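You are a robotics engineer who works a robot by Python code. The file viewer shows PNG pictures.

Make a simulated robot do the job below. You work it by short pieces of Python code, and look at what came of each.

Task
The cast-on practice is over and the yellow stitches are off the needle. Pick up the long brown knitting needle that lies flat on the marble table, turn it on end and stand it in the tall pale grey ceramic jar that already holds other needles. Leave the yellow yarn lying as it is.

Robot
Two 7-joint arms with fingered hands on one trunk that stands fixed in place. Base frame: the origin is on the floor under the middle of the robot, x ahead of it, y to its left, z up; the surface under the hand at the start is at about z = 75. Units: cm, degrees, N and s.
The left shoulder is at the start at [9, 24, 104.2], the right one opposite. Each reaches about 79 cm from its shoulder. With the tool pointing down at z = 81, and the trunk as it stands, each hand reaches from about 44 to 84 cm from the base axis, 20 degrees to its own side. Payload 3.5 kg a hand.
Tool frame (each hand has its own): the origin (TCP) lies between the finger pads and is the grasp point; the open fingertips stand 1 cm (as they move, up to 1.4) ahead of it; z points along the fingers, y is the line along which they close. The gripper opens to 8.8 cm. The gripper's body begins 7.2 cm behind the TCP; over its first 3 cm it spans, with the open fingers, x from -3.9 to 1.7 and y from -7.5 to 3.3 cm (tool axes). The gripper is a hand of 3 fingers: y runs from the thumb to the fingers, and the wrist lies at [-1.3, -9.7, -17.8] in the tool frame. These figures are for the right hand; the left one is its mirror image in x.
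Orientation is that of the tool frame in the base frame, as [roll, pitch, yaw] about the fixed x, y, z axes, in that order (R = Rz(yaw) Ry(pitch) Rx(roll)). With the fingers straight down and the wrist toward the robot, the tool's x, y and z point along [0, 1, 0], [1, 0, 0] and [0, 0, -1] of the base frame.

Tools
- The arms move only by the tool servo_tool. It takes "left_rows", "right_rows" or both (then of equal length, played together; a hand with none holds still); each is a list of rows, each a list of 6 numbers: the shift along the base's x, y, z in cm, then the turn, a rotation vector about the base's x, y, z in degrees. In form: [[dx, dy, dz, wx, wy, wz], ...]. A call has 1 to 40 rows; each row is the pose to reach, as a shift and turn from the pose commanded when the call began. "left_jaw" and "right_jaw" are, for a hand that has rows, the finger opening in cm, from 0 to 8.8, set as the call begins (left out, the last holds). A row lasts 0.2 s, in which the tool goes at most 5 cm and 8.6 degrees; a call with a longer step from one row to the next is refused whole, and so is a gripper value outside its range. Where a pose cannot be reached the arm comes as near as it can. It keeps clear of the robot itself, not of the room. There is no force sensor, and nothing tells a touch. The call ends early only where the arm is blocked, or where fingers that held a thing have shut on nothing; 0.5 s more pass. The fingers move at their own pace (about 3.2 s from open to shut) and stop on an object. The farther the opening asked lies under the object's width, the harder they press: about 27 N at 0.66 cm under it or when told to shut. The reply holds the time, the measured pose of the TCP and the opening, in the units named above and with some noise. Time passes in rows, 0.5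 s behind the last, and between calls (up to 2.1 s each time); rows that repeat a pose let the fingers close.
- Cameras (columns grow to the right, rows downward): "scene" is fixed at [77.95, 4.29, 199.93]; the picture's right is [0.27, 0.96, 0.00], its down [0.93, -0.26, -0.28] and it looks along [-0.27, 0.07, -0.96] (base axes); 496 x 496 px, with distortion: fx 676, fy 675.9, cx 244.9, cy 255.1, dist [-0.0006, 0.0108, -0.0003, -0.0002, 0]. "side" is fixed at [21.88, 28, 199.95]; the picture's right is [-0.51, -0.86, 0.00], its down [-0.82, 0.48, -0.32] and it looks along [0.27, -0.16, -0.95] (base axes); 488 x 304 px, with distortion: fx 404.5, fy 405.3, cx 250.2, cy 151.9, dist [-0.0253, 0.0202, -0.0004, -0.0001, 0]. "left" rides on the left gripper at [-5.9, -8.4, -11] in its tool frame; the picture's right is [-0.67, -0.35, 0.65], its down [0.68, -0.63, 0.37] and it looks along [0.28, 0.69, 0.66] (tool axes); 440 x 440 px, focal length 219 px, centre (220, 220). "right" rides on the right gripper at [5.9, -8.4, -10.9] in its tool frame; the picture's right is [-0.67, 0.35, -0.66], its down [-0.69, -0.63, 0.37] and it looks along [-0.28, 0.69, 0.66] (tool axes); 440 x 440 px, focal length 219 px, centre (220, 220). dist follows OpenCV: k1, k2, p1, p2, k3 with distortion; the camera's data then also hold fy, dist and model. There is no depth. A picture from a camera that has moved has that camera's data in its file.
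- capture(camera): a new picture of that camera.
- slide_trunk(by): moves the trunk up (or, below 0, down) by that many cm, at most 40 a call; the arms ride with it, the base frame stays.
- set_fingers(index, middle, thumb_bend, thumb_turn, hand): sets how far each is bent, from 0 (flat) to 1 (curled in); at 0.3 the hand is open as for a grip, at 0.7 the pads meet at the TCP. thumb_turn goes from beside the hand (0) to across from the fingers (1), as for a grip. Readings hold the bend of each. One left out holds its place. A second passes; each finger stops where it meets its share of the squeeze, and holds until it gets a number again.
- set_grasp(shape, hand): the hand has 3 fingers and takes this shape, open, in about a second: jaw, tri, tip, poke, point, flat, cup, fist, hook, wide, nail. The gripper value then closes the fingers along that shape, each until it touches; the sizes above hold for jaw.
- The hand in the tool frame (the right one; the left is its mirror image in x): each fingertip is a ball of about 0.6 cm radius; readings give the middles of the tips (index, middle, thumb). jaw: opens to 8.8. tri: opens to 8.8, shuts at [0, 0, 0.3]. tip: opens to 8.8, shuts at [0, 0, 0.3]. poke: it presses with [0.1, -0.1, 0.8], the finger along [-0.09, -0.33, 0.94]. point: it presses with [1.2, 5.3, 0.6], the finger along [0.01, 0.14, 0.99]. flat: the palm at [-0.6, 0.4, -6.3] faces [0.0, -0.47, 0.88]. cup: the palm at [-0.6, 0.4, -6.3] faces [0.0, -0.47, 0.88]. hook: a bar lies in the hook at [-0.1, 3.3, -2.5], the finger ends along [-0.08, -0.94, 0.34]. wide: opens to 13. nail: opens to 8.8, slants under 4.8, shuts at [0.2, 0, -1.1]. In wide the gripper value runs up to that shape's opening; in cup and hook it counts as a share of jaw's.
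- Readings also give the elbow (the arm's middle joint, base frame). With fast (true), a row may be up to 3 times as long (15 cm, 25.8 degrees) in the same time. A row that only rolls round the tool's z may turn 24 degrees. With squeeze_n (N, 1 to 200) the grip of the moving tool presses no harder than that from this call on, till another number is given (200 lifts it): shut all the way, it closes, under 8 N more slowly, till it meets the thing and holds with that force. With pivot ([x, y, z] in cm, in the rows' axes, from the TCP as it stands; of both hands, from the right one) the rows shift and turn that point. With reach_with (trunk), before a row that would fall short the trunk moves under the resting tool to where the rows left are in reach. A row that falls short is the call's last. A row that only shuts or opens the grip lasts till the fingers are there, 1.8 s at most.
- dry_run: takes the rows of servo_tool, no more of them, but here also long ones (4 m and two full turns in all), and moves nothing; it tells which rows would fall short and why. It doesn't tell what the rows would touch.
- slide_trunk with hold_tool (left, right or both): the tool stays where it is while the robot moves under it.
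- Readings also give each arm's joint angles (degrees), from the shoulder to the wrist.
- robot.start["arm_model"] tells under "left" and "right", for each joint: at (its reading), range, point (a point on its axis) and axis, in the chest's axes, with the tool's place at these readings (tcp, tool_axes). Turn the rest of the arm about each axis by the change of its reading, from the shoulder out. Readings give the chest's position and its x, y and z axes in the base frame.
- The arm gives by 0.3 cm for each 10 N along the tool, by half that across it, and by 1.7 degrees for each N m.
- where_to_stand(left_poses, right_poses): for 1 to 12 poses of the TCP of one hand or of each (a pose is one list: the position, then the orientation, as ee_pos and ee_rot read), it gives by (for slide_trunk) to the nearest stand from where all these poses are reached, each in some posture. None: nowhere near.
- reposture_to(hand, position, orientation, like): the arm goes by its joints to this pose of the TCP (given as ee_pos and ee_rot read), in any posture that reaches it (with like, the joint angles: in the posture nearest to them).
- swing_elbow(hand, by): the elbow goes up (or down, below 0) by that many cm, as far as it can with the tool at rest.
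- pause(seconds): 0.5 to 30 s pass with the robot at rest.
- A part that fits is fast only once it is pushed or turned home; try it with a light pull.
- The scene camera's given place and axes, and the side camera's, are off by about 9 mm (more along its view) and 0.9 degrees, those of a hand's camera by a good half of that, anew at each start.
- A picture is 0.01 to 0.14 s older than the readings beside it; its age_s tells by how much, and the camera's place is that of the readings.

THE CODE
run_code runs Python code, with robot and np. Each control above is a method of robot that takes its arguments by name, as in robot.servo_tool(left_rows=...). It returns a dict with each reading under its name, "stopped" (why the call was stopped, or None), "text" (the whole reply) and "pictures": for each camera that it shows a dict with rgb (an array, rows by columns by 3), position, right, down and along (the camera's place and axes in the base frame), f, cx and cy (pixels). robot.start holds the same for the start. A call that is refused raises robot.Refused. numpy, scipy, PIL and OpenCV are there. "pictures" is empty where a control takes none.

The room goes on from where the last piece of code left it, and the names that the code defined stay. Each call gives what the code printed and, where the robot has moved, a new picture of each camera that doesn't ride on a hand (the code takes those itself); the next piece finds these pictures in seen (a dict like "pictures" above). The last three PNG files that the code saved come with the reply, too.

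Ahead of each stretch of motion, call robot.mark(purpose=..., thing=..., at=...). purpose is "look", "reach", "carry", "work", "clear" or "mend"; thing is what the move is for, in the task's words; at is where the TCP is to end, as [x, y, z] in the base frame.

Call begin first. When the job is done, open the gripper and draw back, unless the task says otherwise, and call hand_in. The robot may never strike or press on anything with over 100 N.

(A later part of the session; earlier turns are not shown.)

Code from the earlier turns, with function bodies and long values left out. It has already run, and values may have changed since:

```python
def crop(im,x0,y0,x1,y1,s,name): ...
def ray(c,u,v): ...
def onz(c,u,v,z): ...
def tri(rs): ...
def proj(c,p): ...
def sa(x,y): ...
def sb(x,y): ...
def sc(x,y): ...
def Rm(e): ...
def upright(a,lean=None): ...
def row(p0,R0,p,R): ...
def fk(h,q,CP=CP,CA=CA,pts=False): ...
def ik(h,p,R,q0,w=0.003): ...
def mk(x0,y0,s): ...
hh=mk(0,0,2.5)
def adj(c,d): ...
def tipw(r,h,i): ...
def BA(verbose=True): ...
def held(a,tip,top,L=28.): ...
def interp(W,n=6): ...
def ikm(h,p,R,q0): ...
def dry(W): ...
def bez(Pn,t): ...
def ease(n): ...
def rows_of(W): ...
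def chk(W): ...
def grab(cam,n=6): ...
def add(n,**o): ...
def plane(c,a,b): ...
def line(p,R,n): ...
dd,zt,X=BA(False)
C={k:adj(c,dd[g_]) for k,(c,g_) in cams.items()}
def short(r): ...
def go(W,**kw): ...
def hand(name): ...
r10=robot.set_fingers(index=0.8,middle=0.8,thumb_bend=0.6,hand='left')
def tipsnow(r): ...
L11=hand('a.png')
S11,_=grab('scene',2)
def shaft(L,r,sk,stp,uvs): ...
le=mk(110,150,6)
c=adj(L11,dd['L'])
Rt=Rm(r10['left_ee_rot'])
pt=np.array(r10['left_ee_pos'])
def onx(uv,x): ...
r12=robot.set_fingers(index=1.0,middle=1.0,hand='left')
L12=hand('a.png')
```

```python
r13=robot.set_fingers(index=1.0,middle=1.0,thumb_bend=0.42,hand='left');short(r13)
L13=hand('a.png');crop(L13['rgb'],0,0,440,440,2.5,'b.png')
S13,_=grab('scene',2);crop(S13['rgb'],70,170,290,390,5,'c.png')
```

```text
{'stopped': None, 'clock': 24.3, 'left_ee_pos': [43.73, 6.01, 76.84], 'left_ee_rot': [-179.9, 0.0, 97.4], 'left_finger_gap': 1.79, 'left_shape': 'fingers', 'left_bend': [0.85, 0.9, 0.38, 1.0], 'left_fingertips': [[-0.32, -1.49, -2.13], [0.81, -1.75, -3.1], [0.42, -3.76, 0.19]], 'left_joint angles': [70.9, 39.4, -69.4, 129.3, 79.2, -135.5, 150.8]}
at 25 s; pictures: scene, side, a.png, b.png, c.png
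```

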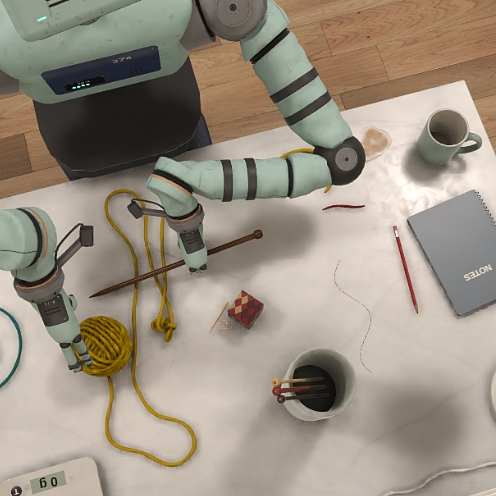

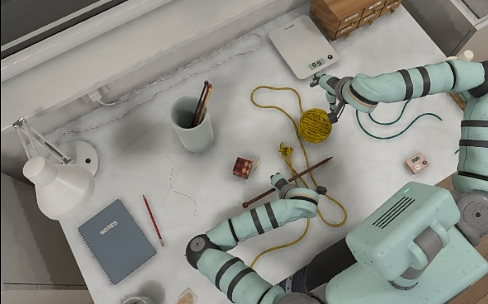

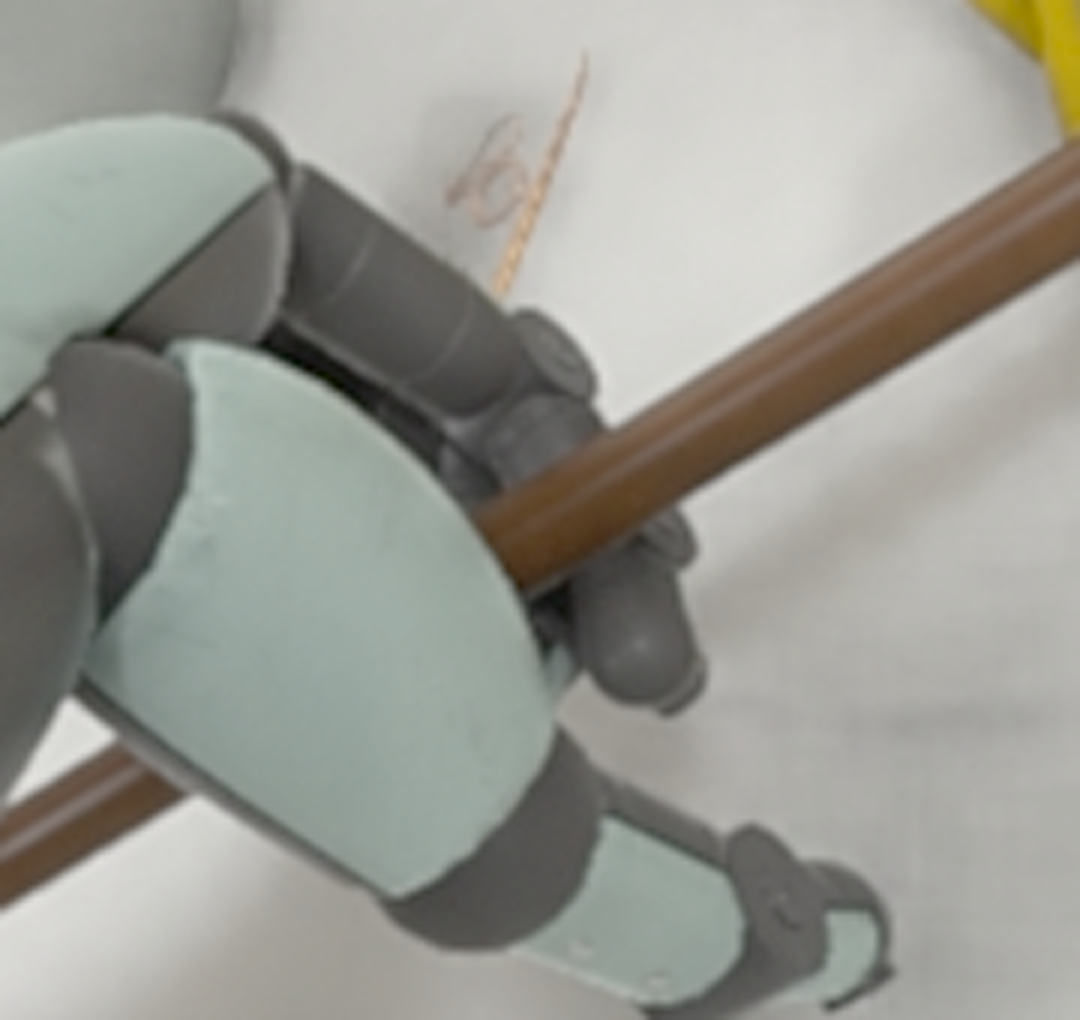

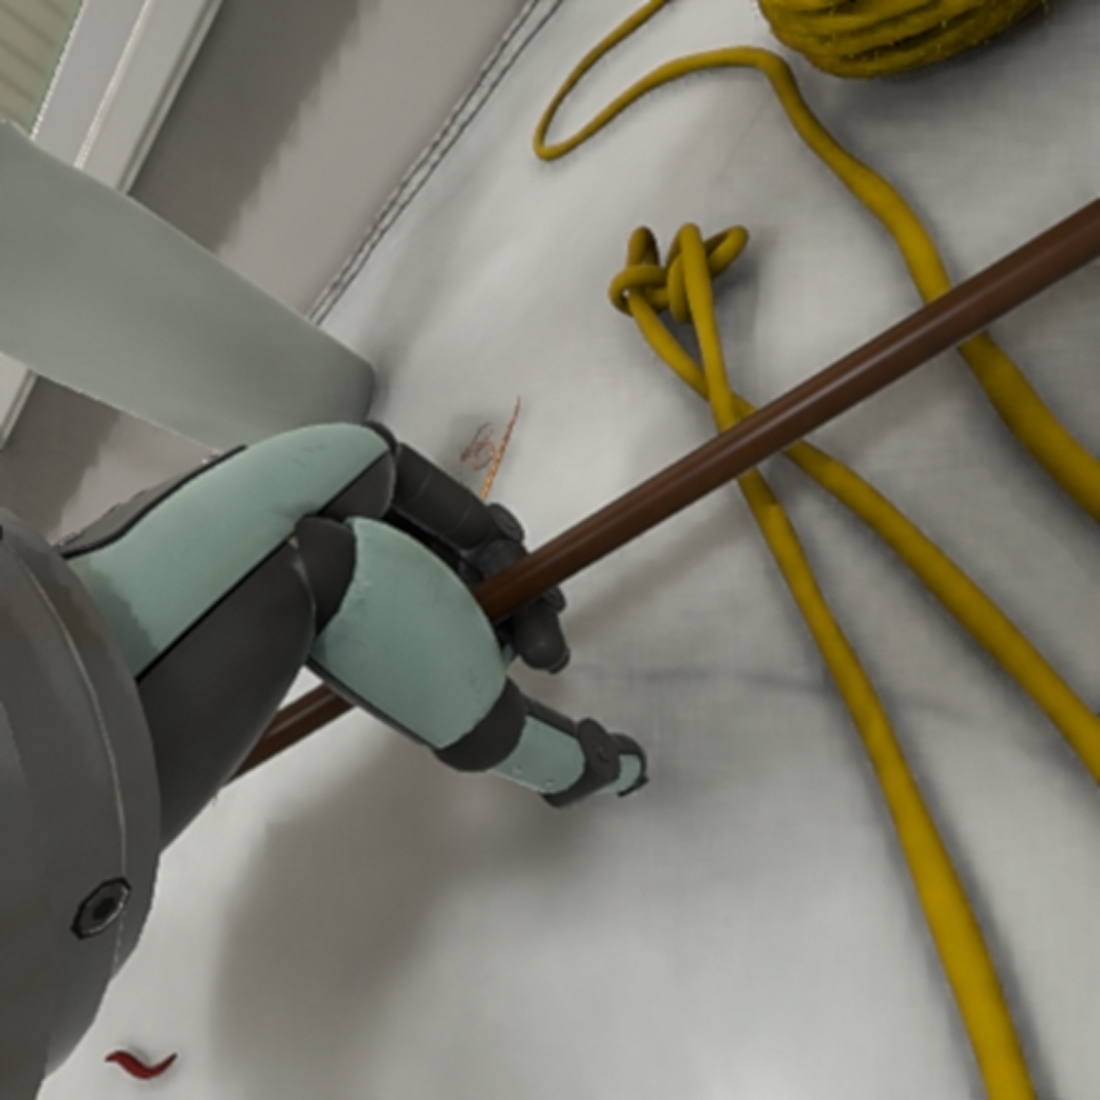

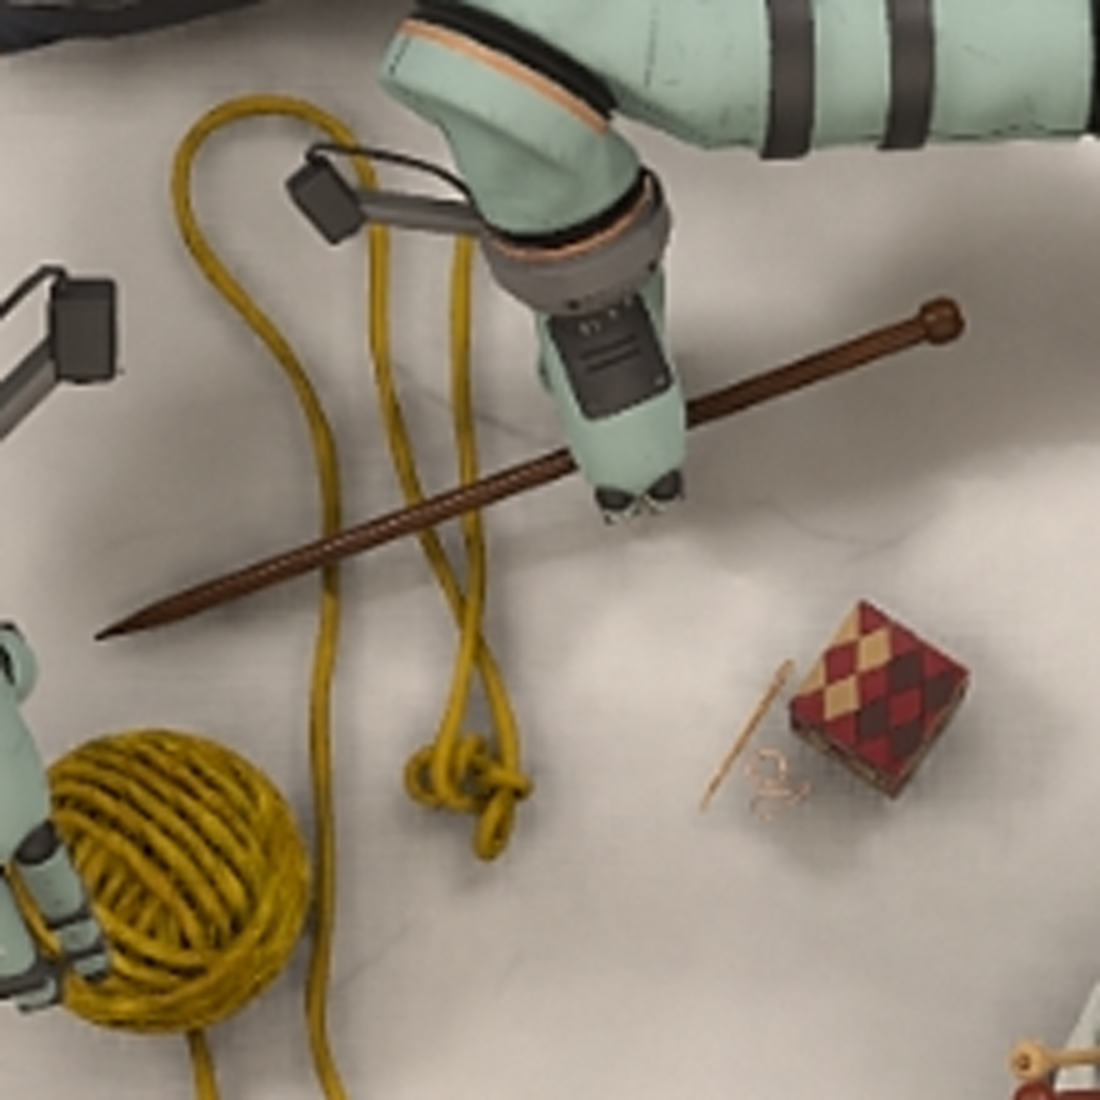

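```python
print(tipsnow(r13))
L14=hand('a.png');crop(L14['rgb'],0,0,440,440,2.5,'b.png')
S14,_=grab('scene',2);crop(S14['rgb'],70,170,290,390,5,'c.png')
```

```text
[[-0.45 -1.3  -3.16]
 [ 0.83 -1.04 -4.36]
 [ 0.46 -3.6   0.35]]
at 26 s; pictures: scene, side, a.png, b.png, c.png
```

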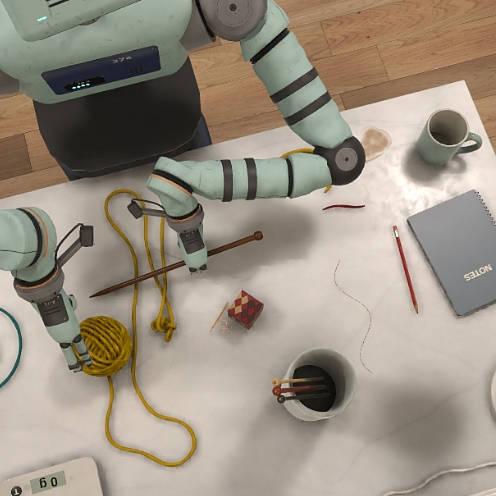

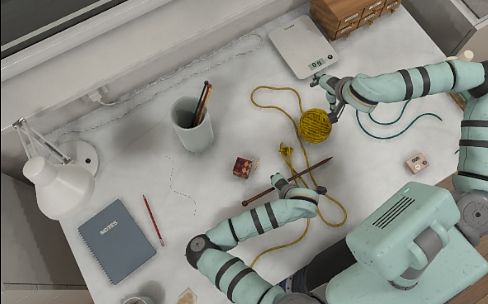

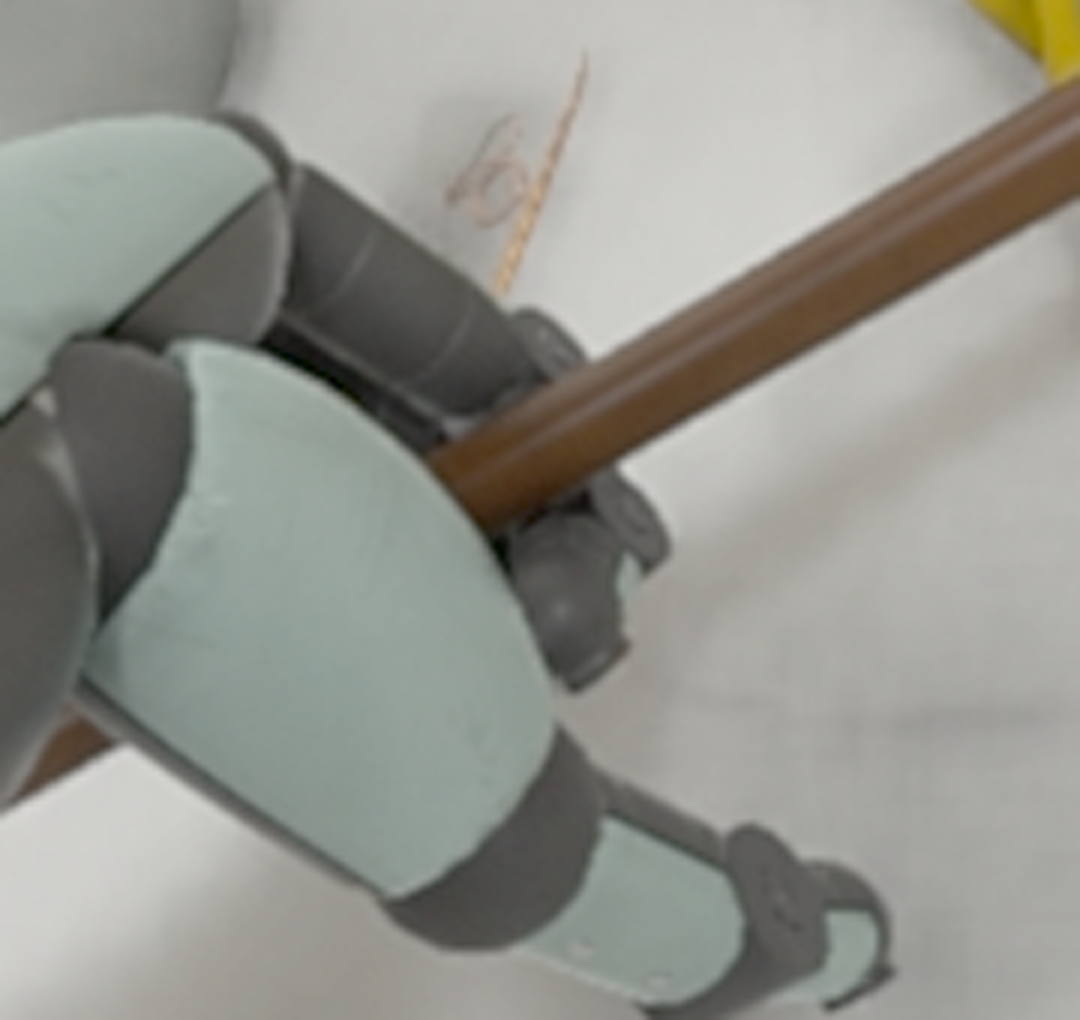

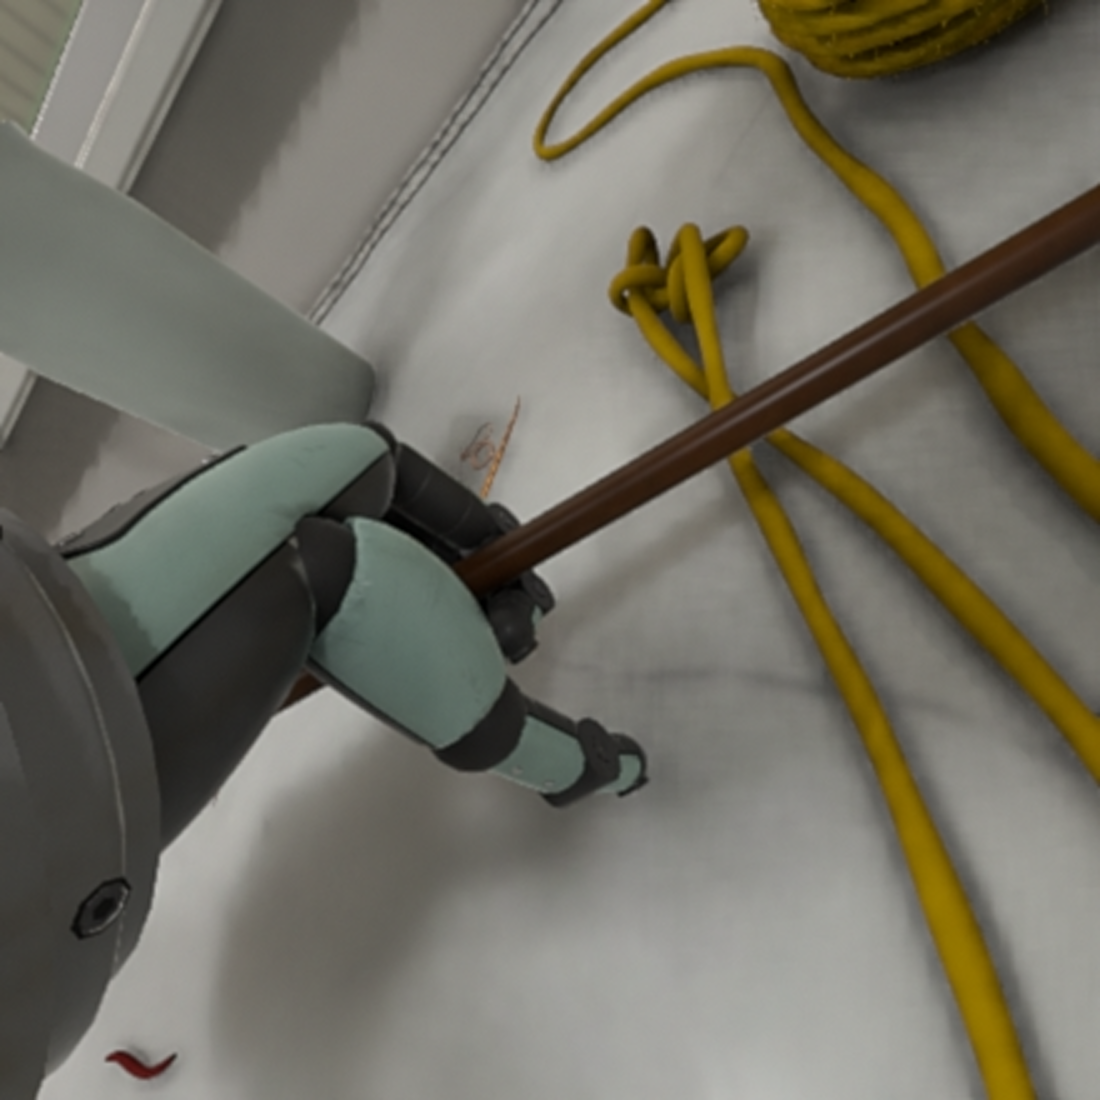

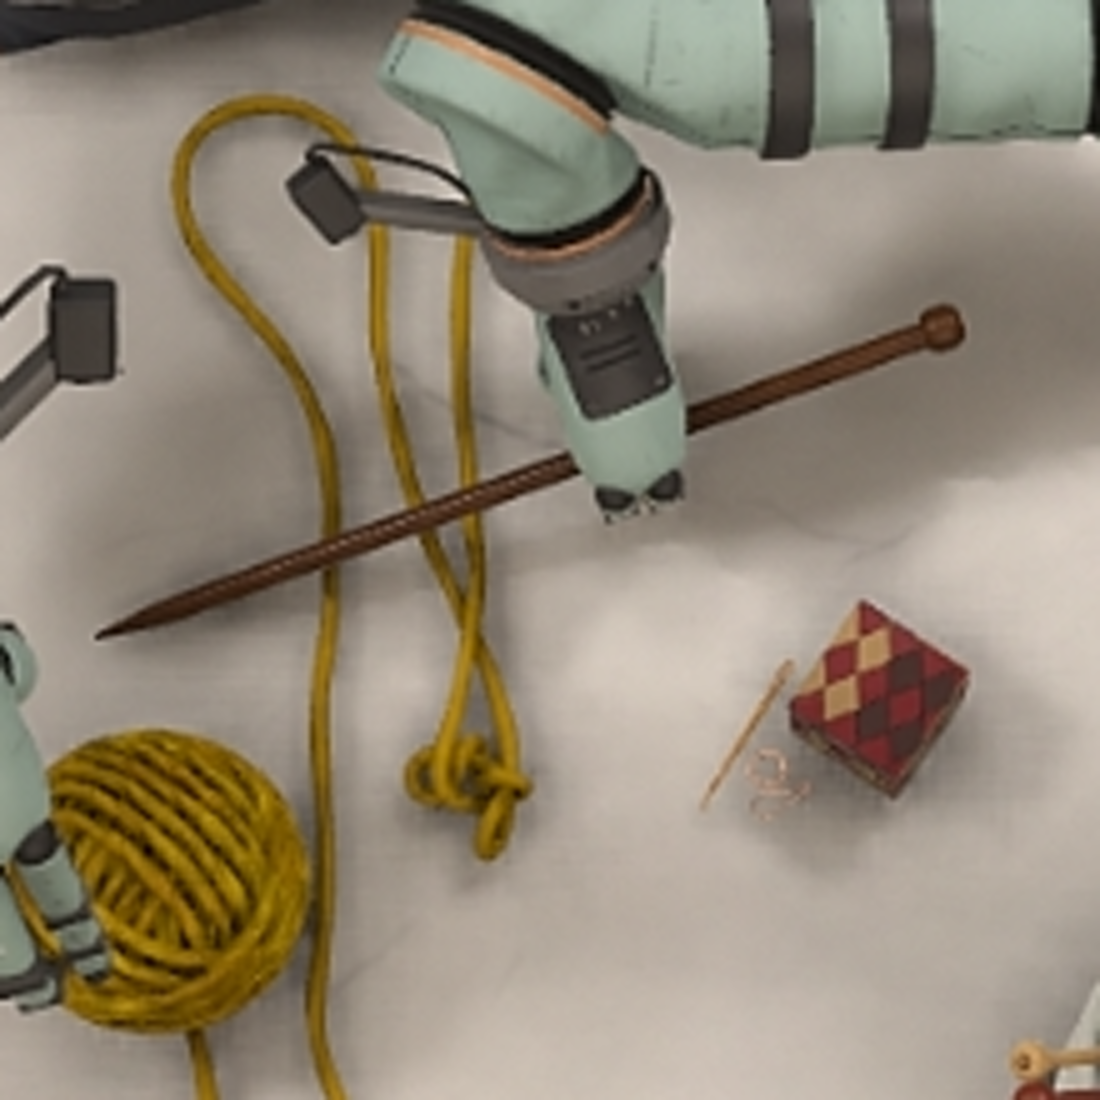

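```python
tn=tipsnow(r13);print(tn)
r14=dict(r13);r14['left_fingertips']=tn
shaft(L14,r14,sa(941,328),sa(92,638),[le(50,740),le(500,468),le(800,290),hh(1090,213)])
c=adj(L14,dd['L'])
for n,uv,x in [('PIP',(558,355),-1.3),('DIP',(637,520),-1.15),('MCP',(310,245),-0.7),('tip',(565,620),-0.45)]:print(n,onx(le(*uv),x))
L15=hand('a.png')
```

```text
[[-0.45 -1.3  -3.16]
 [ 0.83 -1.04 -4.36]
 [ 0.46 -3.6   0.35]]
knob [43.71 18.37 83.92] tip [ 44.38 -14.84  74.88] len 34.42995661349093 at x=0 [ 0.    0.23 -3.72] dir [ 0.96  0.1  -0.26]
  tip->axis [-0.26  1.45 -0.37] 1.523990012964467
  tip->axis [-0.03  1.35  0.42] 1.4172803807737693
  tip->axis [-1.45  3.72 -3.8 ] 5.51045777819391
PIP [-1.3   1.58 -2.9 ]
DIP [-1.15 -0.72 -2.64]
MCP [-0.7   2.44 -5.49]
tip [-0.45 -1.68 -3.39]
at 26 s; pictures: scene, side, a.png
```

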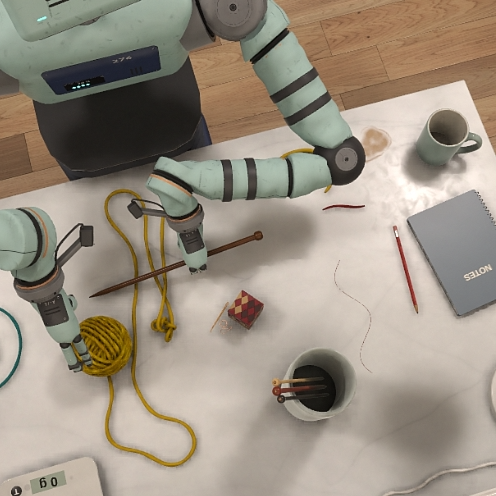

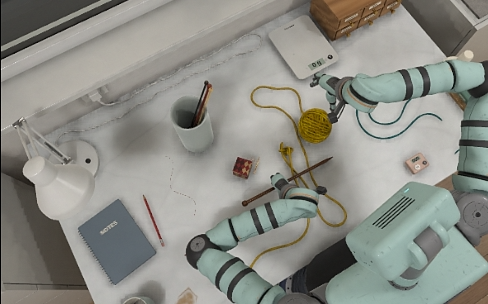

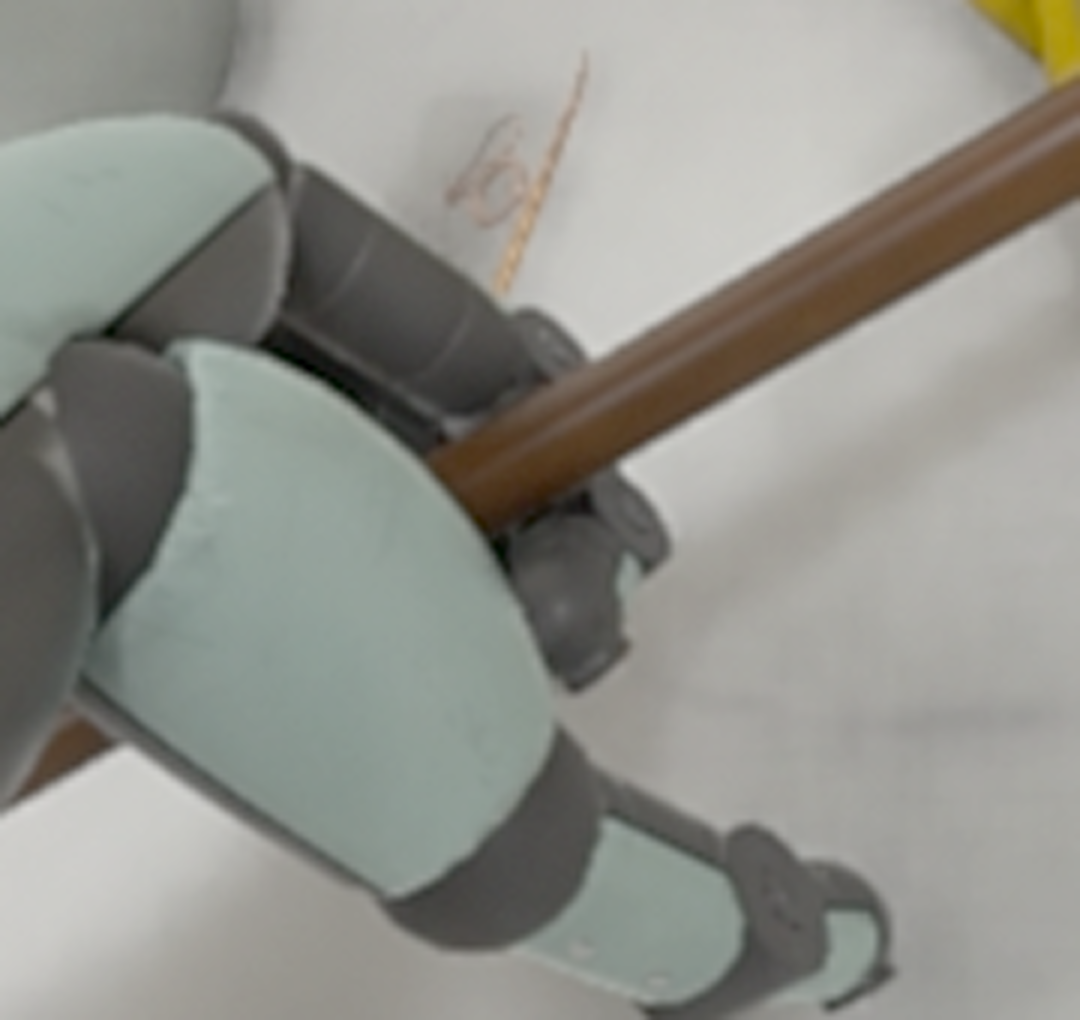

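```python
r15=robot.pause(seconds=0.5);short(r15)
L15=hand('a.png')
```

```text
{'stopped': None, 'clock': 26.9, 'left_ee_pos': [43.73, 6.01, 76.84], 'left_ee_rot': [-179.9, 0.0, 97.5], 'left_finger_gap': 3.02, 'left_shape': 'fingers', 'left_bend': [0.92, 0.98, 0.38, 1.0], 'left_fingertips': [[-0.42, -1.39, -3.48], [0.79, -0.71, -4.59], [0.46, -3.69, 0.32]], 'left_joint angles': [70.9, 39.4, -69.4, 129.3, 79.2, -135.5, 150.8]}
at 27 s; pictures: scene, side, a.png
```

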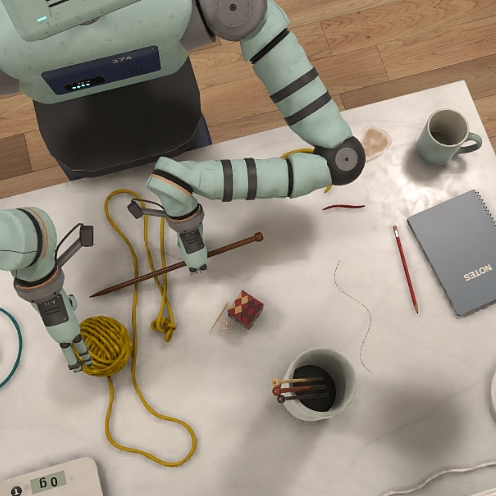

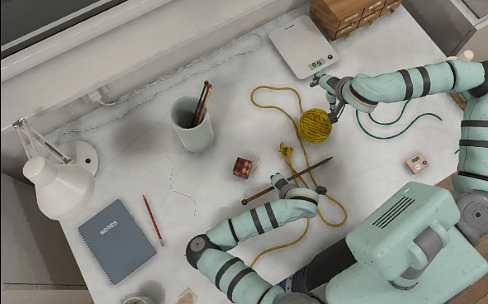

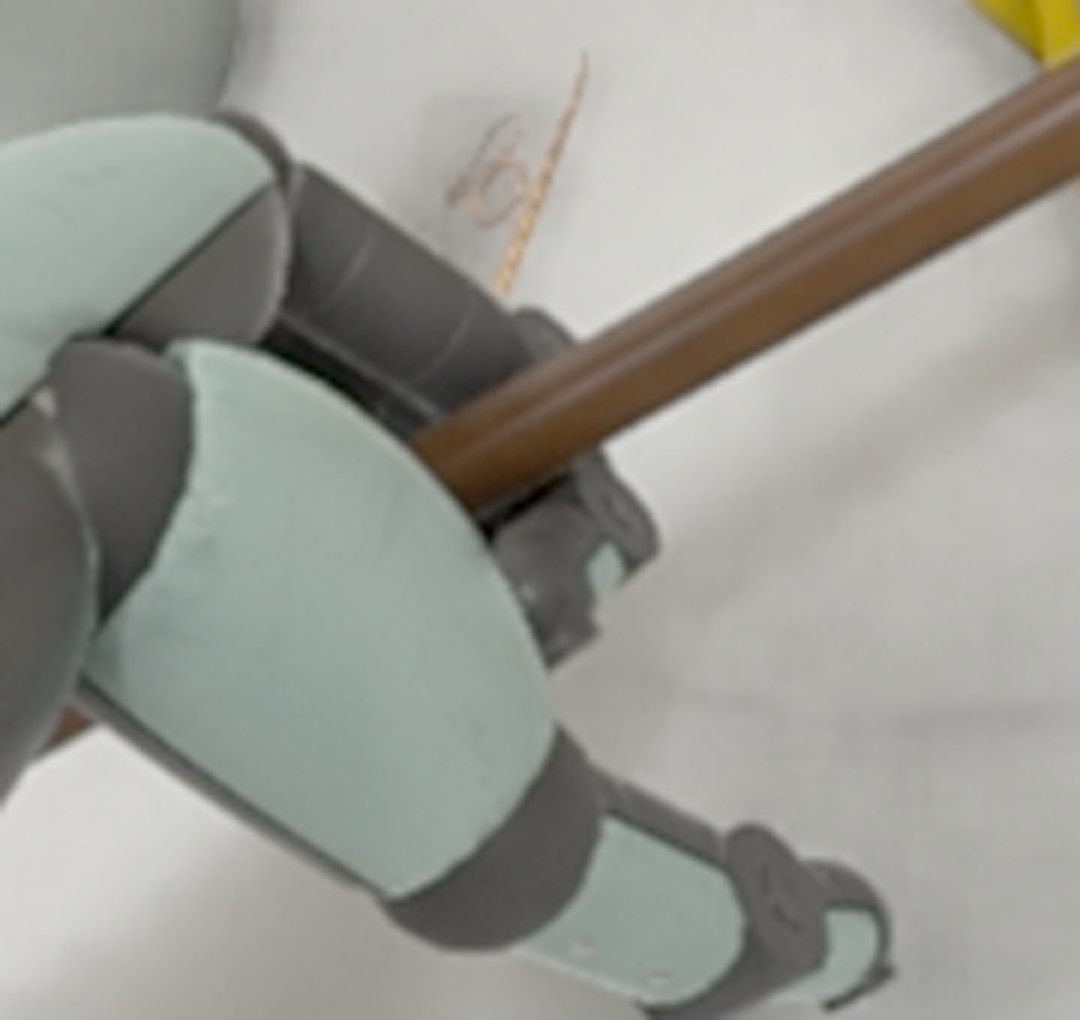

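```python
print(tipsnow(r15))
r16=robot.pause(seconds=1.0);short(r16)
L16=hand('a.png');crop(L16['rgb'],0,0,440,440,2.5,'b.png')
S16,_=grab('scene',2);crop(S16['rgb'],70,170,290,390,5,'c.png')
```

```text
[[-0.46 -1.21 -3.56]
 [ 0.79 -0.74 -4.56]
 [ 0.46 -3.6   0.35]]
{'stopped': None, 'clock': 28.0, 'left_ee_pos': [43.73, 6.01, 76.84], 'left_ee_rot': [-179.9, 0.0, 97.4], 'left_finger_gap': 3.77, 'left_shape': 'fingers', 'left_bend': [0.95, 1.0, 0.36, 1.0], 'left_fingertips': [[-0.34, -1.09, -4.08], [0.78, -0.6, -4.71], [0.48, -4.0, 0.28]], 'left_joint angles': [70.9, 39.4, -69.4, 129.3, 79.2, -135.5, 150.8]}
at 28 s; pictures: scene, side, a.png, b.png, c.png
```

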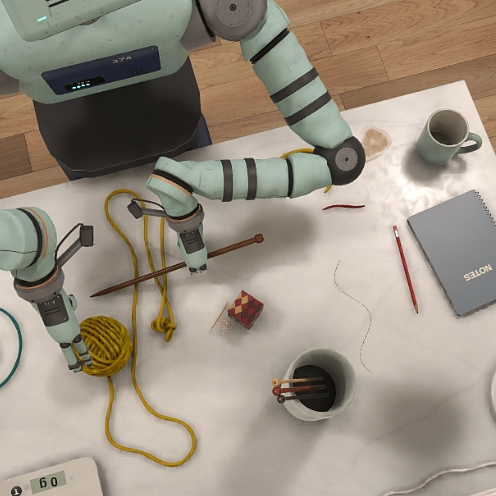

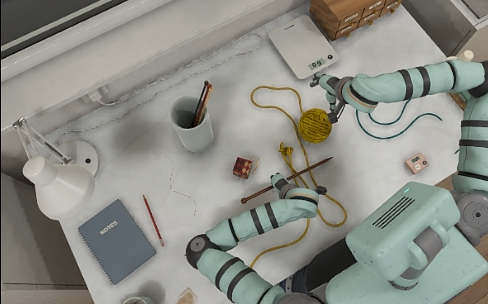

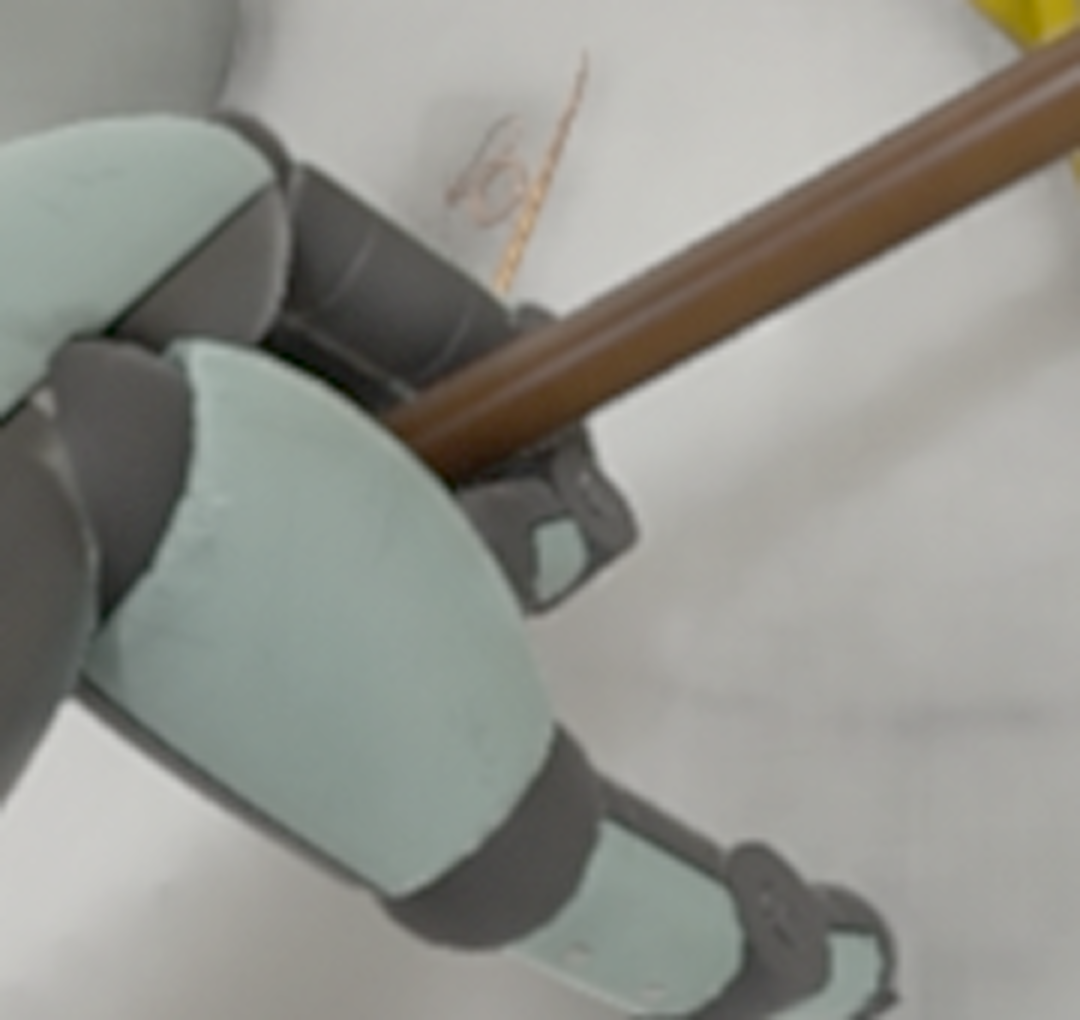

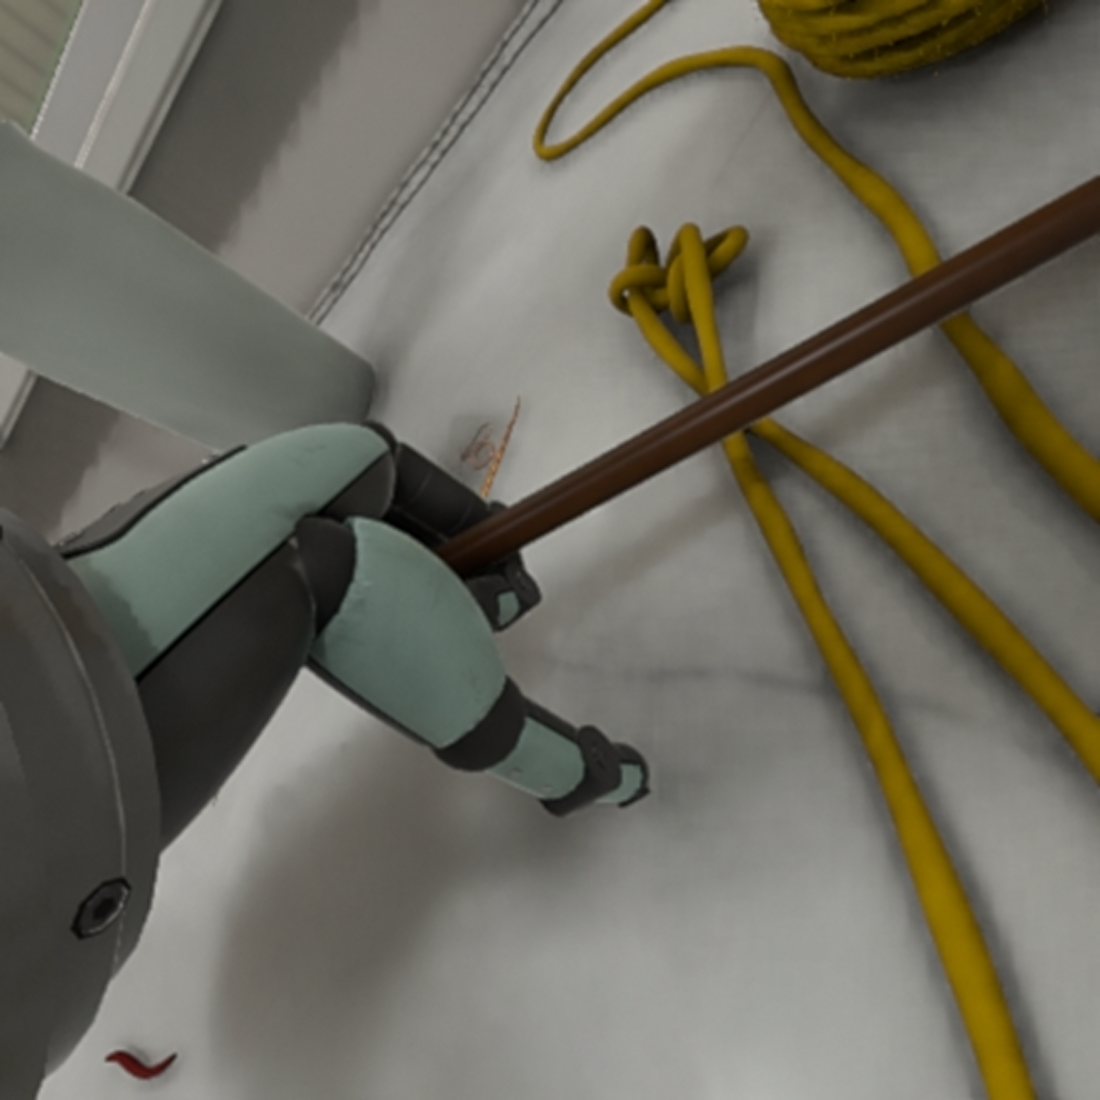

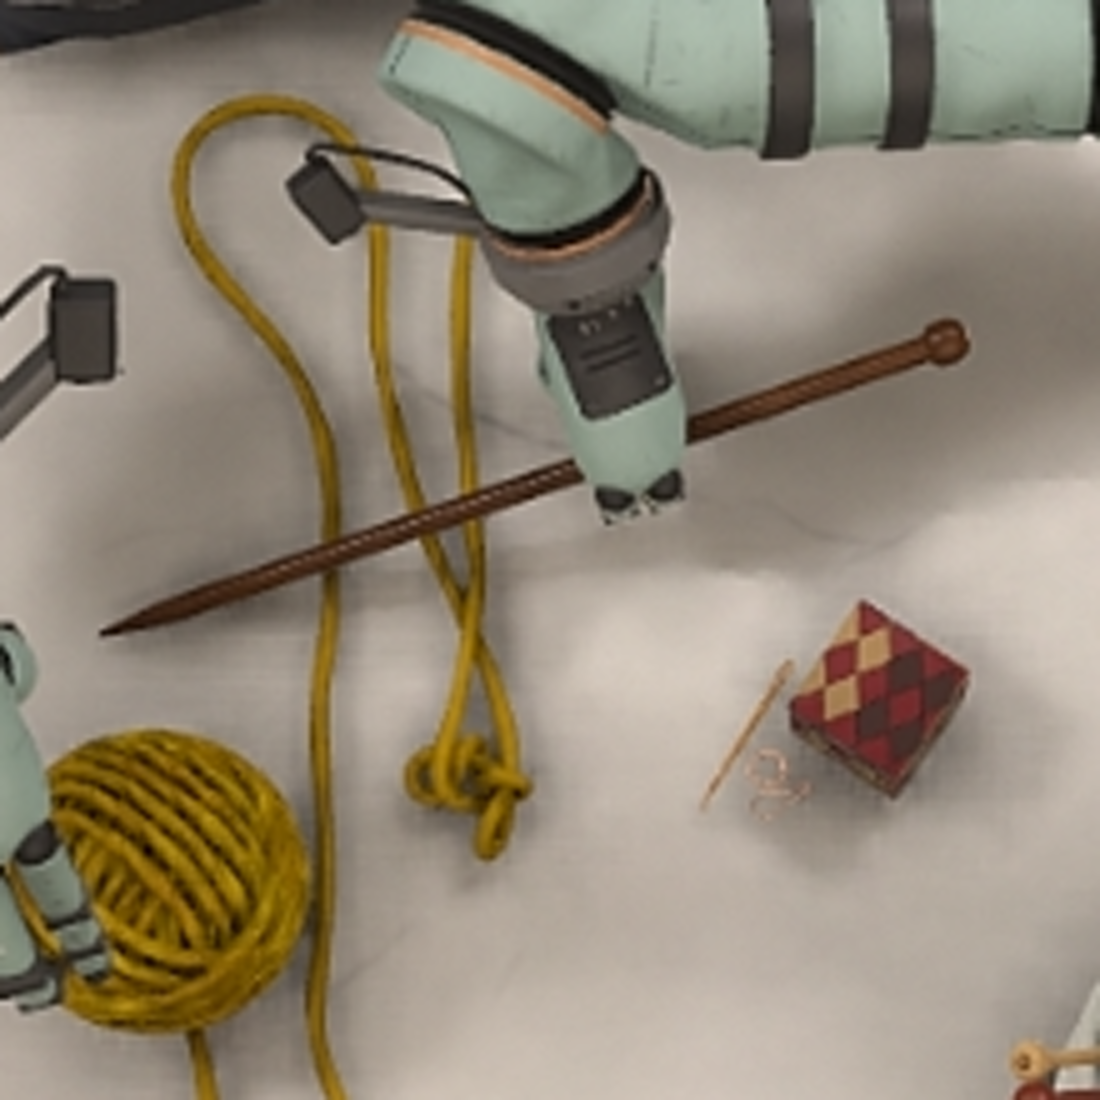

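```python
shaft(L16,r16,sa(946,341),sa(98,635),[le(470,428),le(800,245),le(1050,107),hh(1090,204)])
c=adj(L16,dd['L'])
for n,uv,x in [('DIP',(592,495),-1.15)]:print(n,onx(le(*uv),x))
print(tipsnow(r16))
L17=hand('a.png');crop(L17['rgb'],0,0,440,440,2.5,'b.png')
S17,_=grab('scene',2);crop(S17['rgb'],70,170,290,390,5,'c.png')
```

```text
knob [44.39 18.36 84.46] tip [ 44.33 -14.6   74.89] len 34.31525159996798 at x=0 [ 0.    0.64 -4.06] dir [ 0.95  0.12 -0.28]
  tip->axis [-0.17  1.66  0.17] 1.677817558320245
  tip->axis [-0.05  1.33  0.44] 1.4043407934181817
  tip->axis [-1.75  4.47 -3.96] 6.226140602557029
DIP [-1.15 -0.64 -3.23]
[[-0.4  -0.9  -4.06]
 [ 0.77 -0.54 -4.76]
 [ 0.5  -3.9   0.25]]
at 28 s; pictures: scene, side, a.png, b.png, c.png
```

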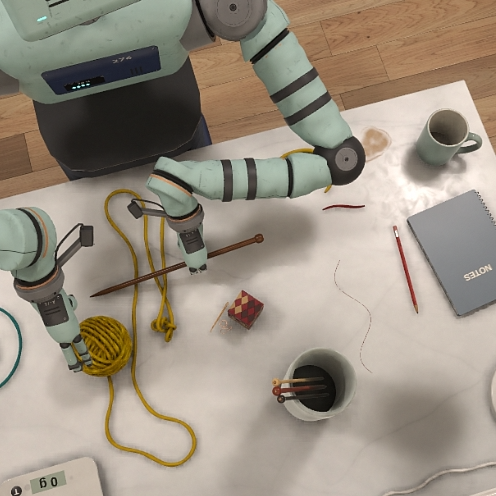

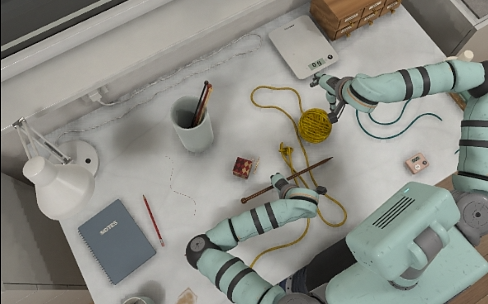

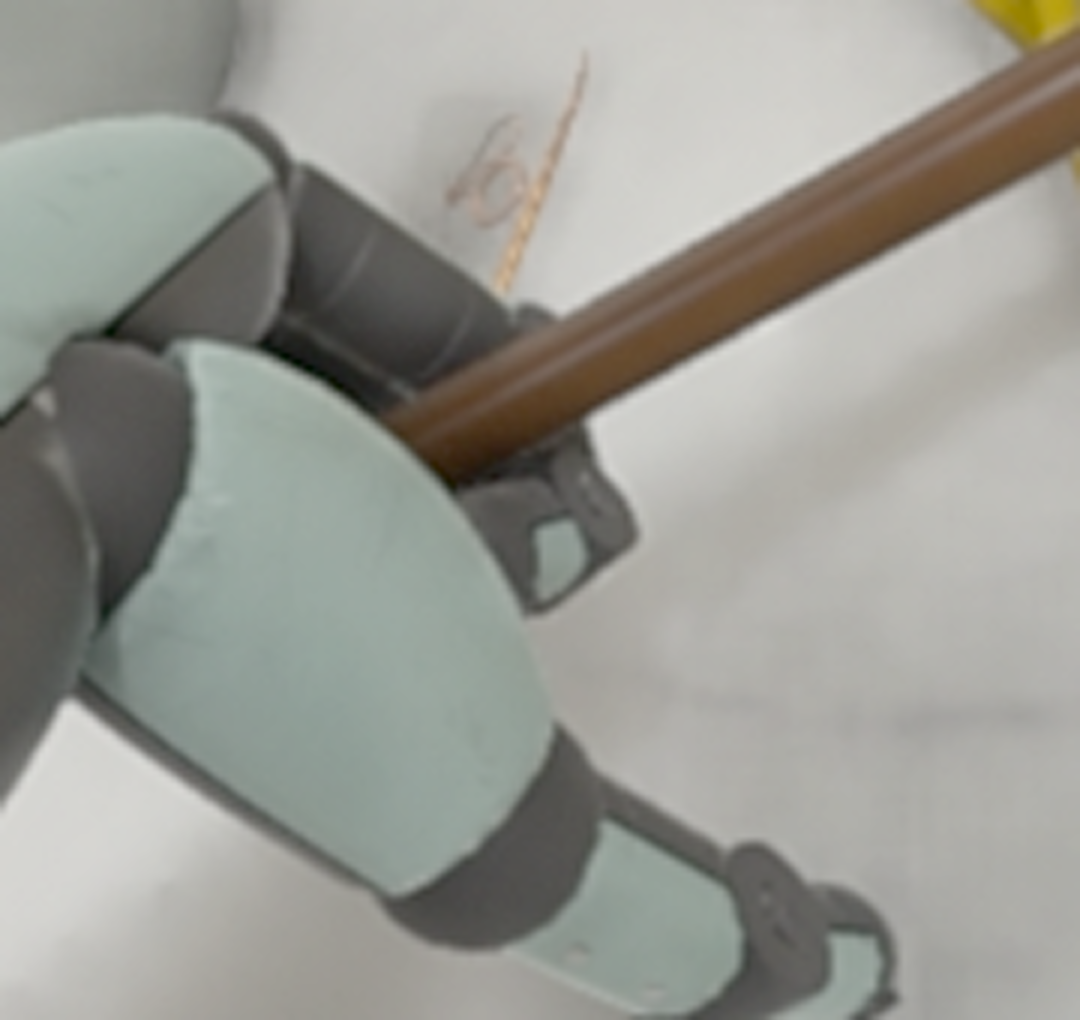

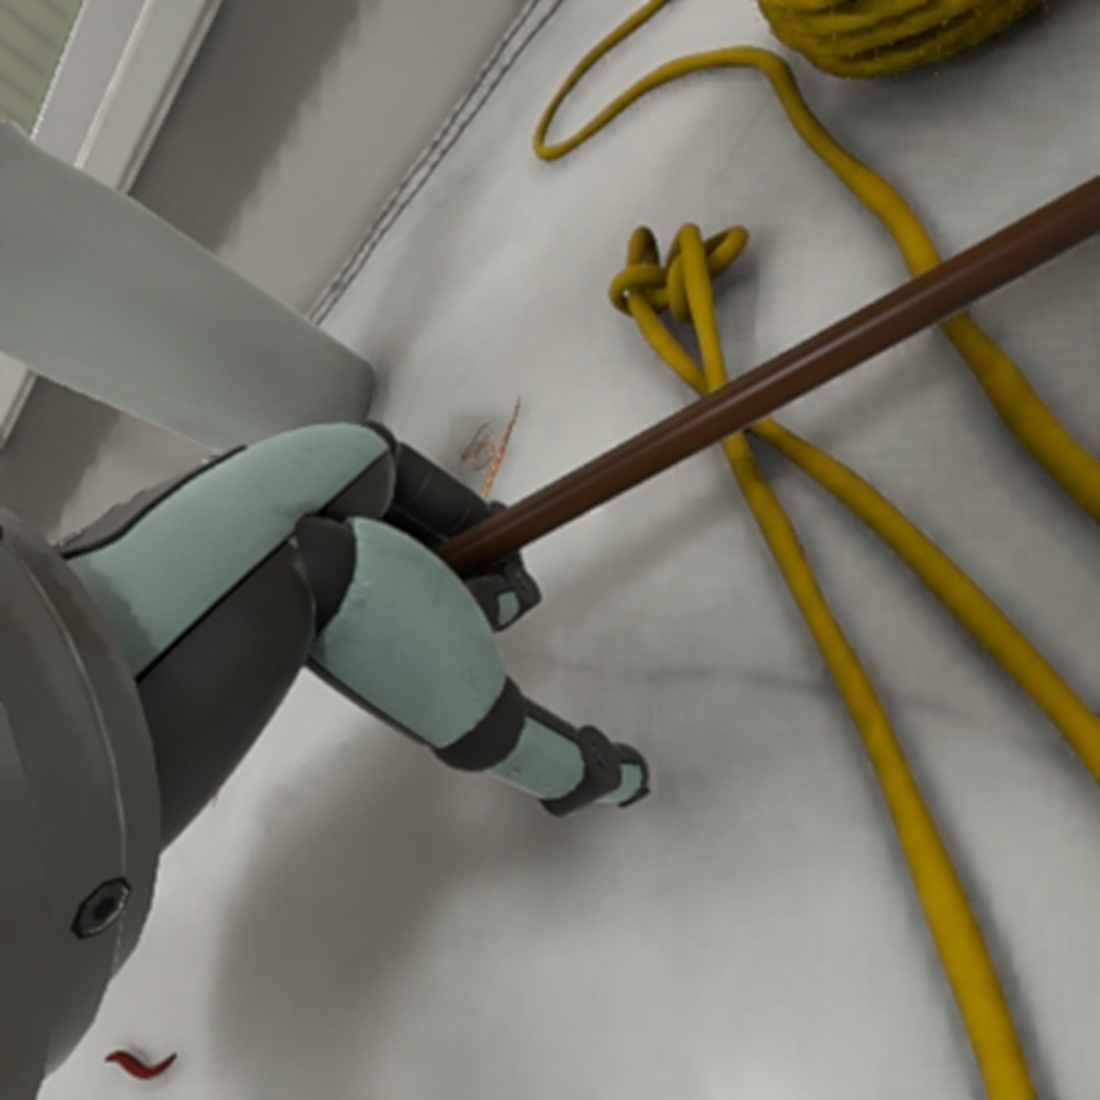

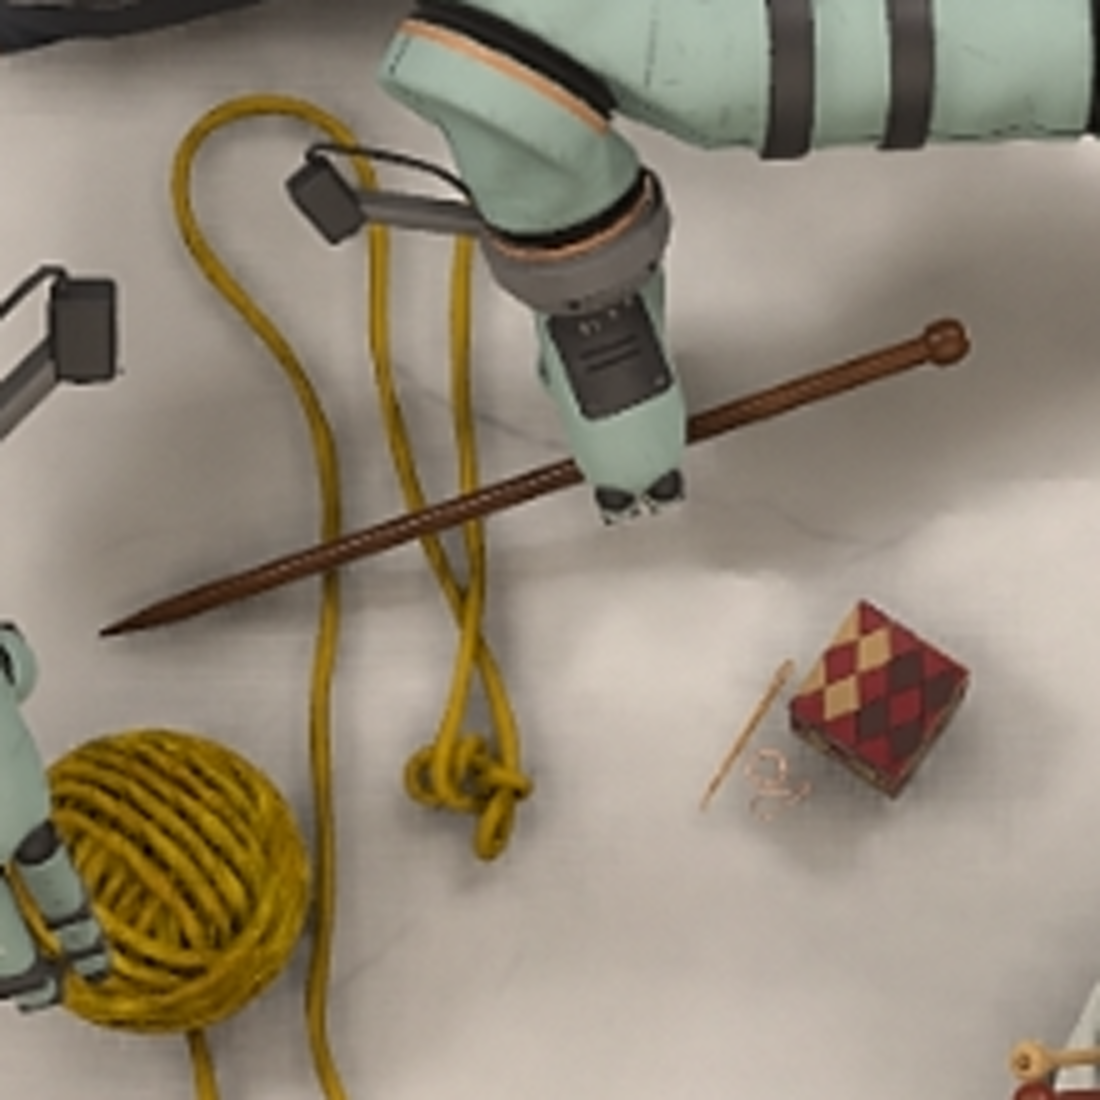

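```python
r18=robot.set_fingers(index=1.0,middle=1.0,thumb_bend=0.68,thumb_turn=0.55,hand='left');short(r18)
L18=hand('a.png');crop(L18['rgb'],0,0,440,440,2.5,'b.png')
```

```text
{'stopped': None, 'clock': 29.3, 'left_ee_pos': [43.73, 6.01, 76.84], 'left_ee_rot': [-179.9, 0.0, 97.5], 'left_finger_gap': 3.66, 'left_shape': 'fingers', 'left_bend': [0.98, 1.0, 0.37, 0.99], 'left_fingertips': [[-0.41, -0.69, -4.7], [0.78, -0.6, -4.71], [-0.33, -1.51, 0.48]], 'left_joint angles': [70.9, 39.4, -69.4, 129.3, 79.2, -135.5, 150.8]}
at 29 s; pictures: scene, side, a.png, b.png
```

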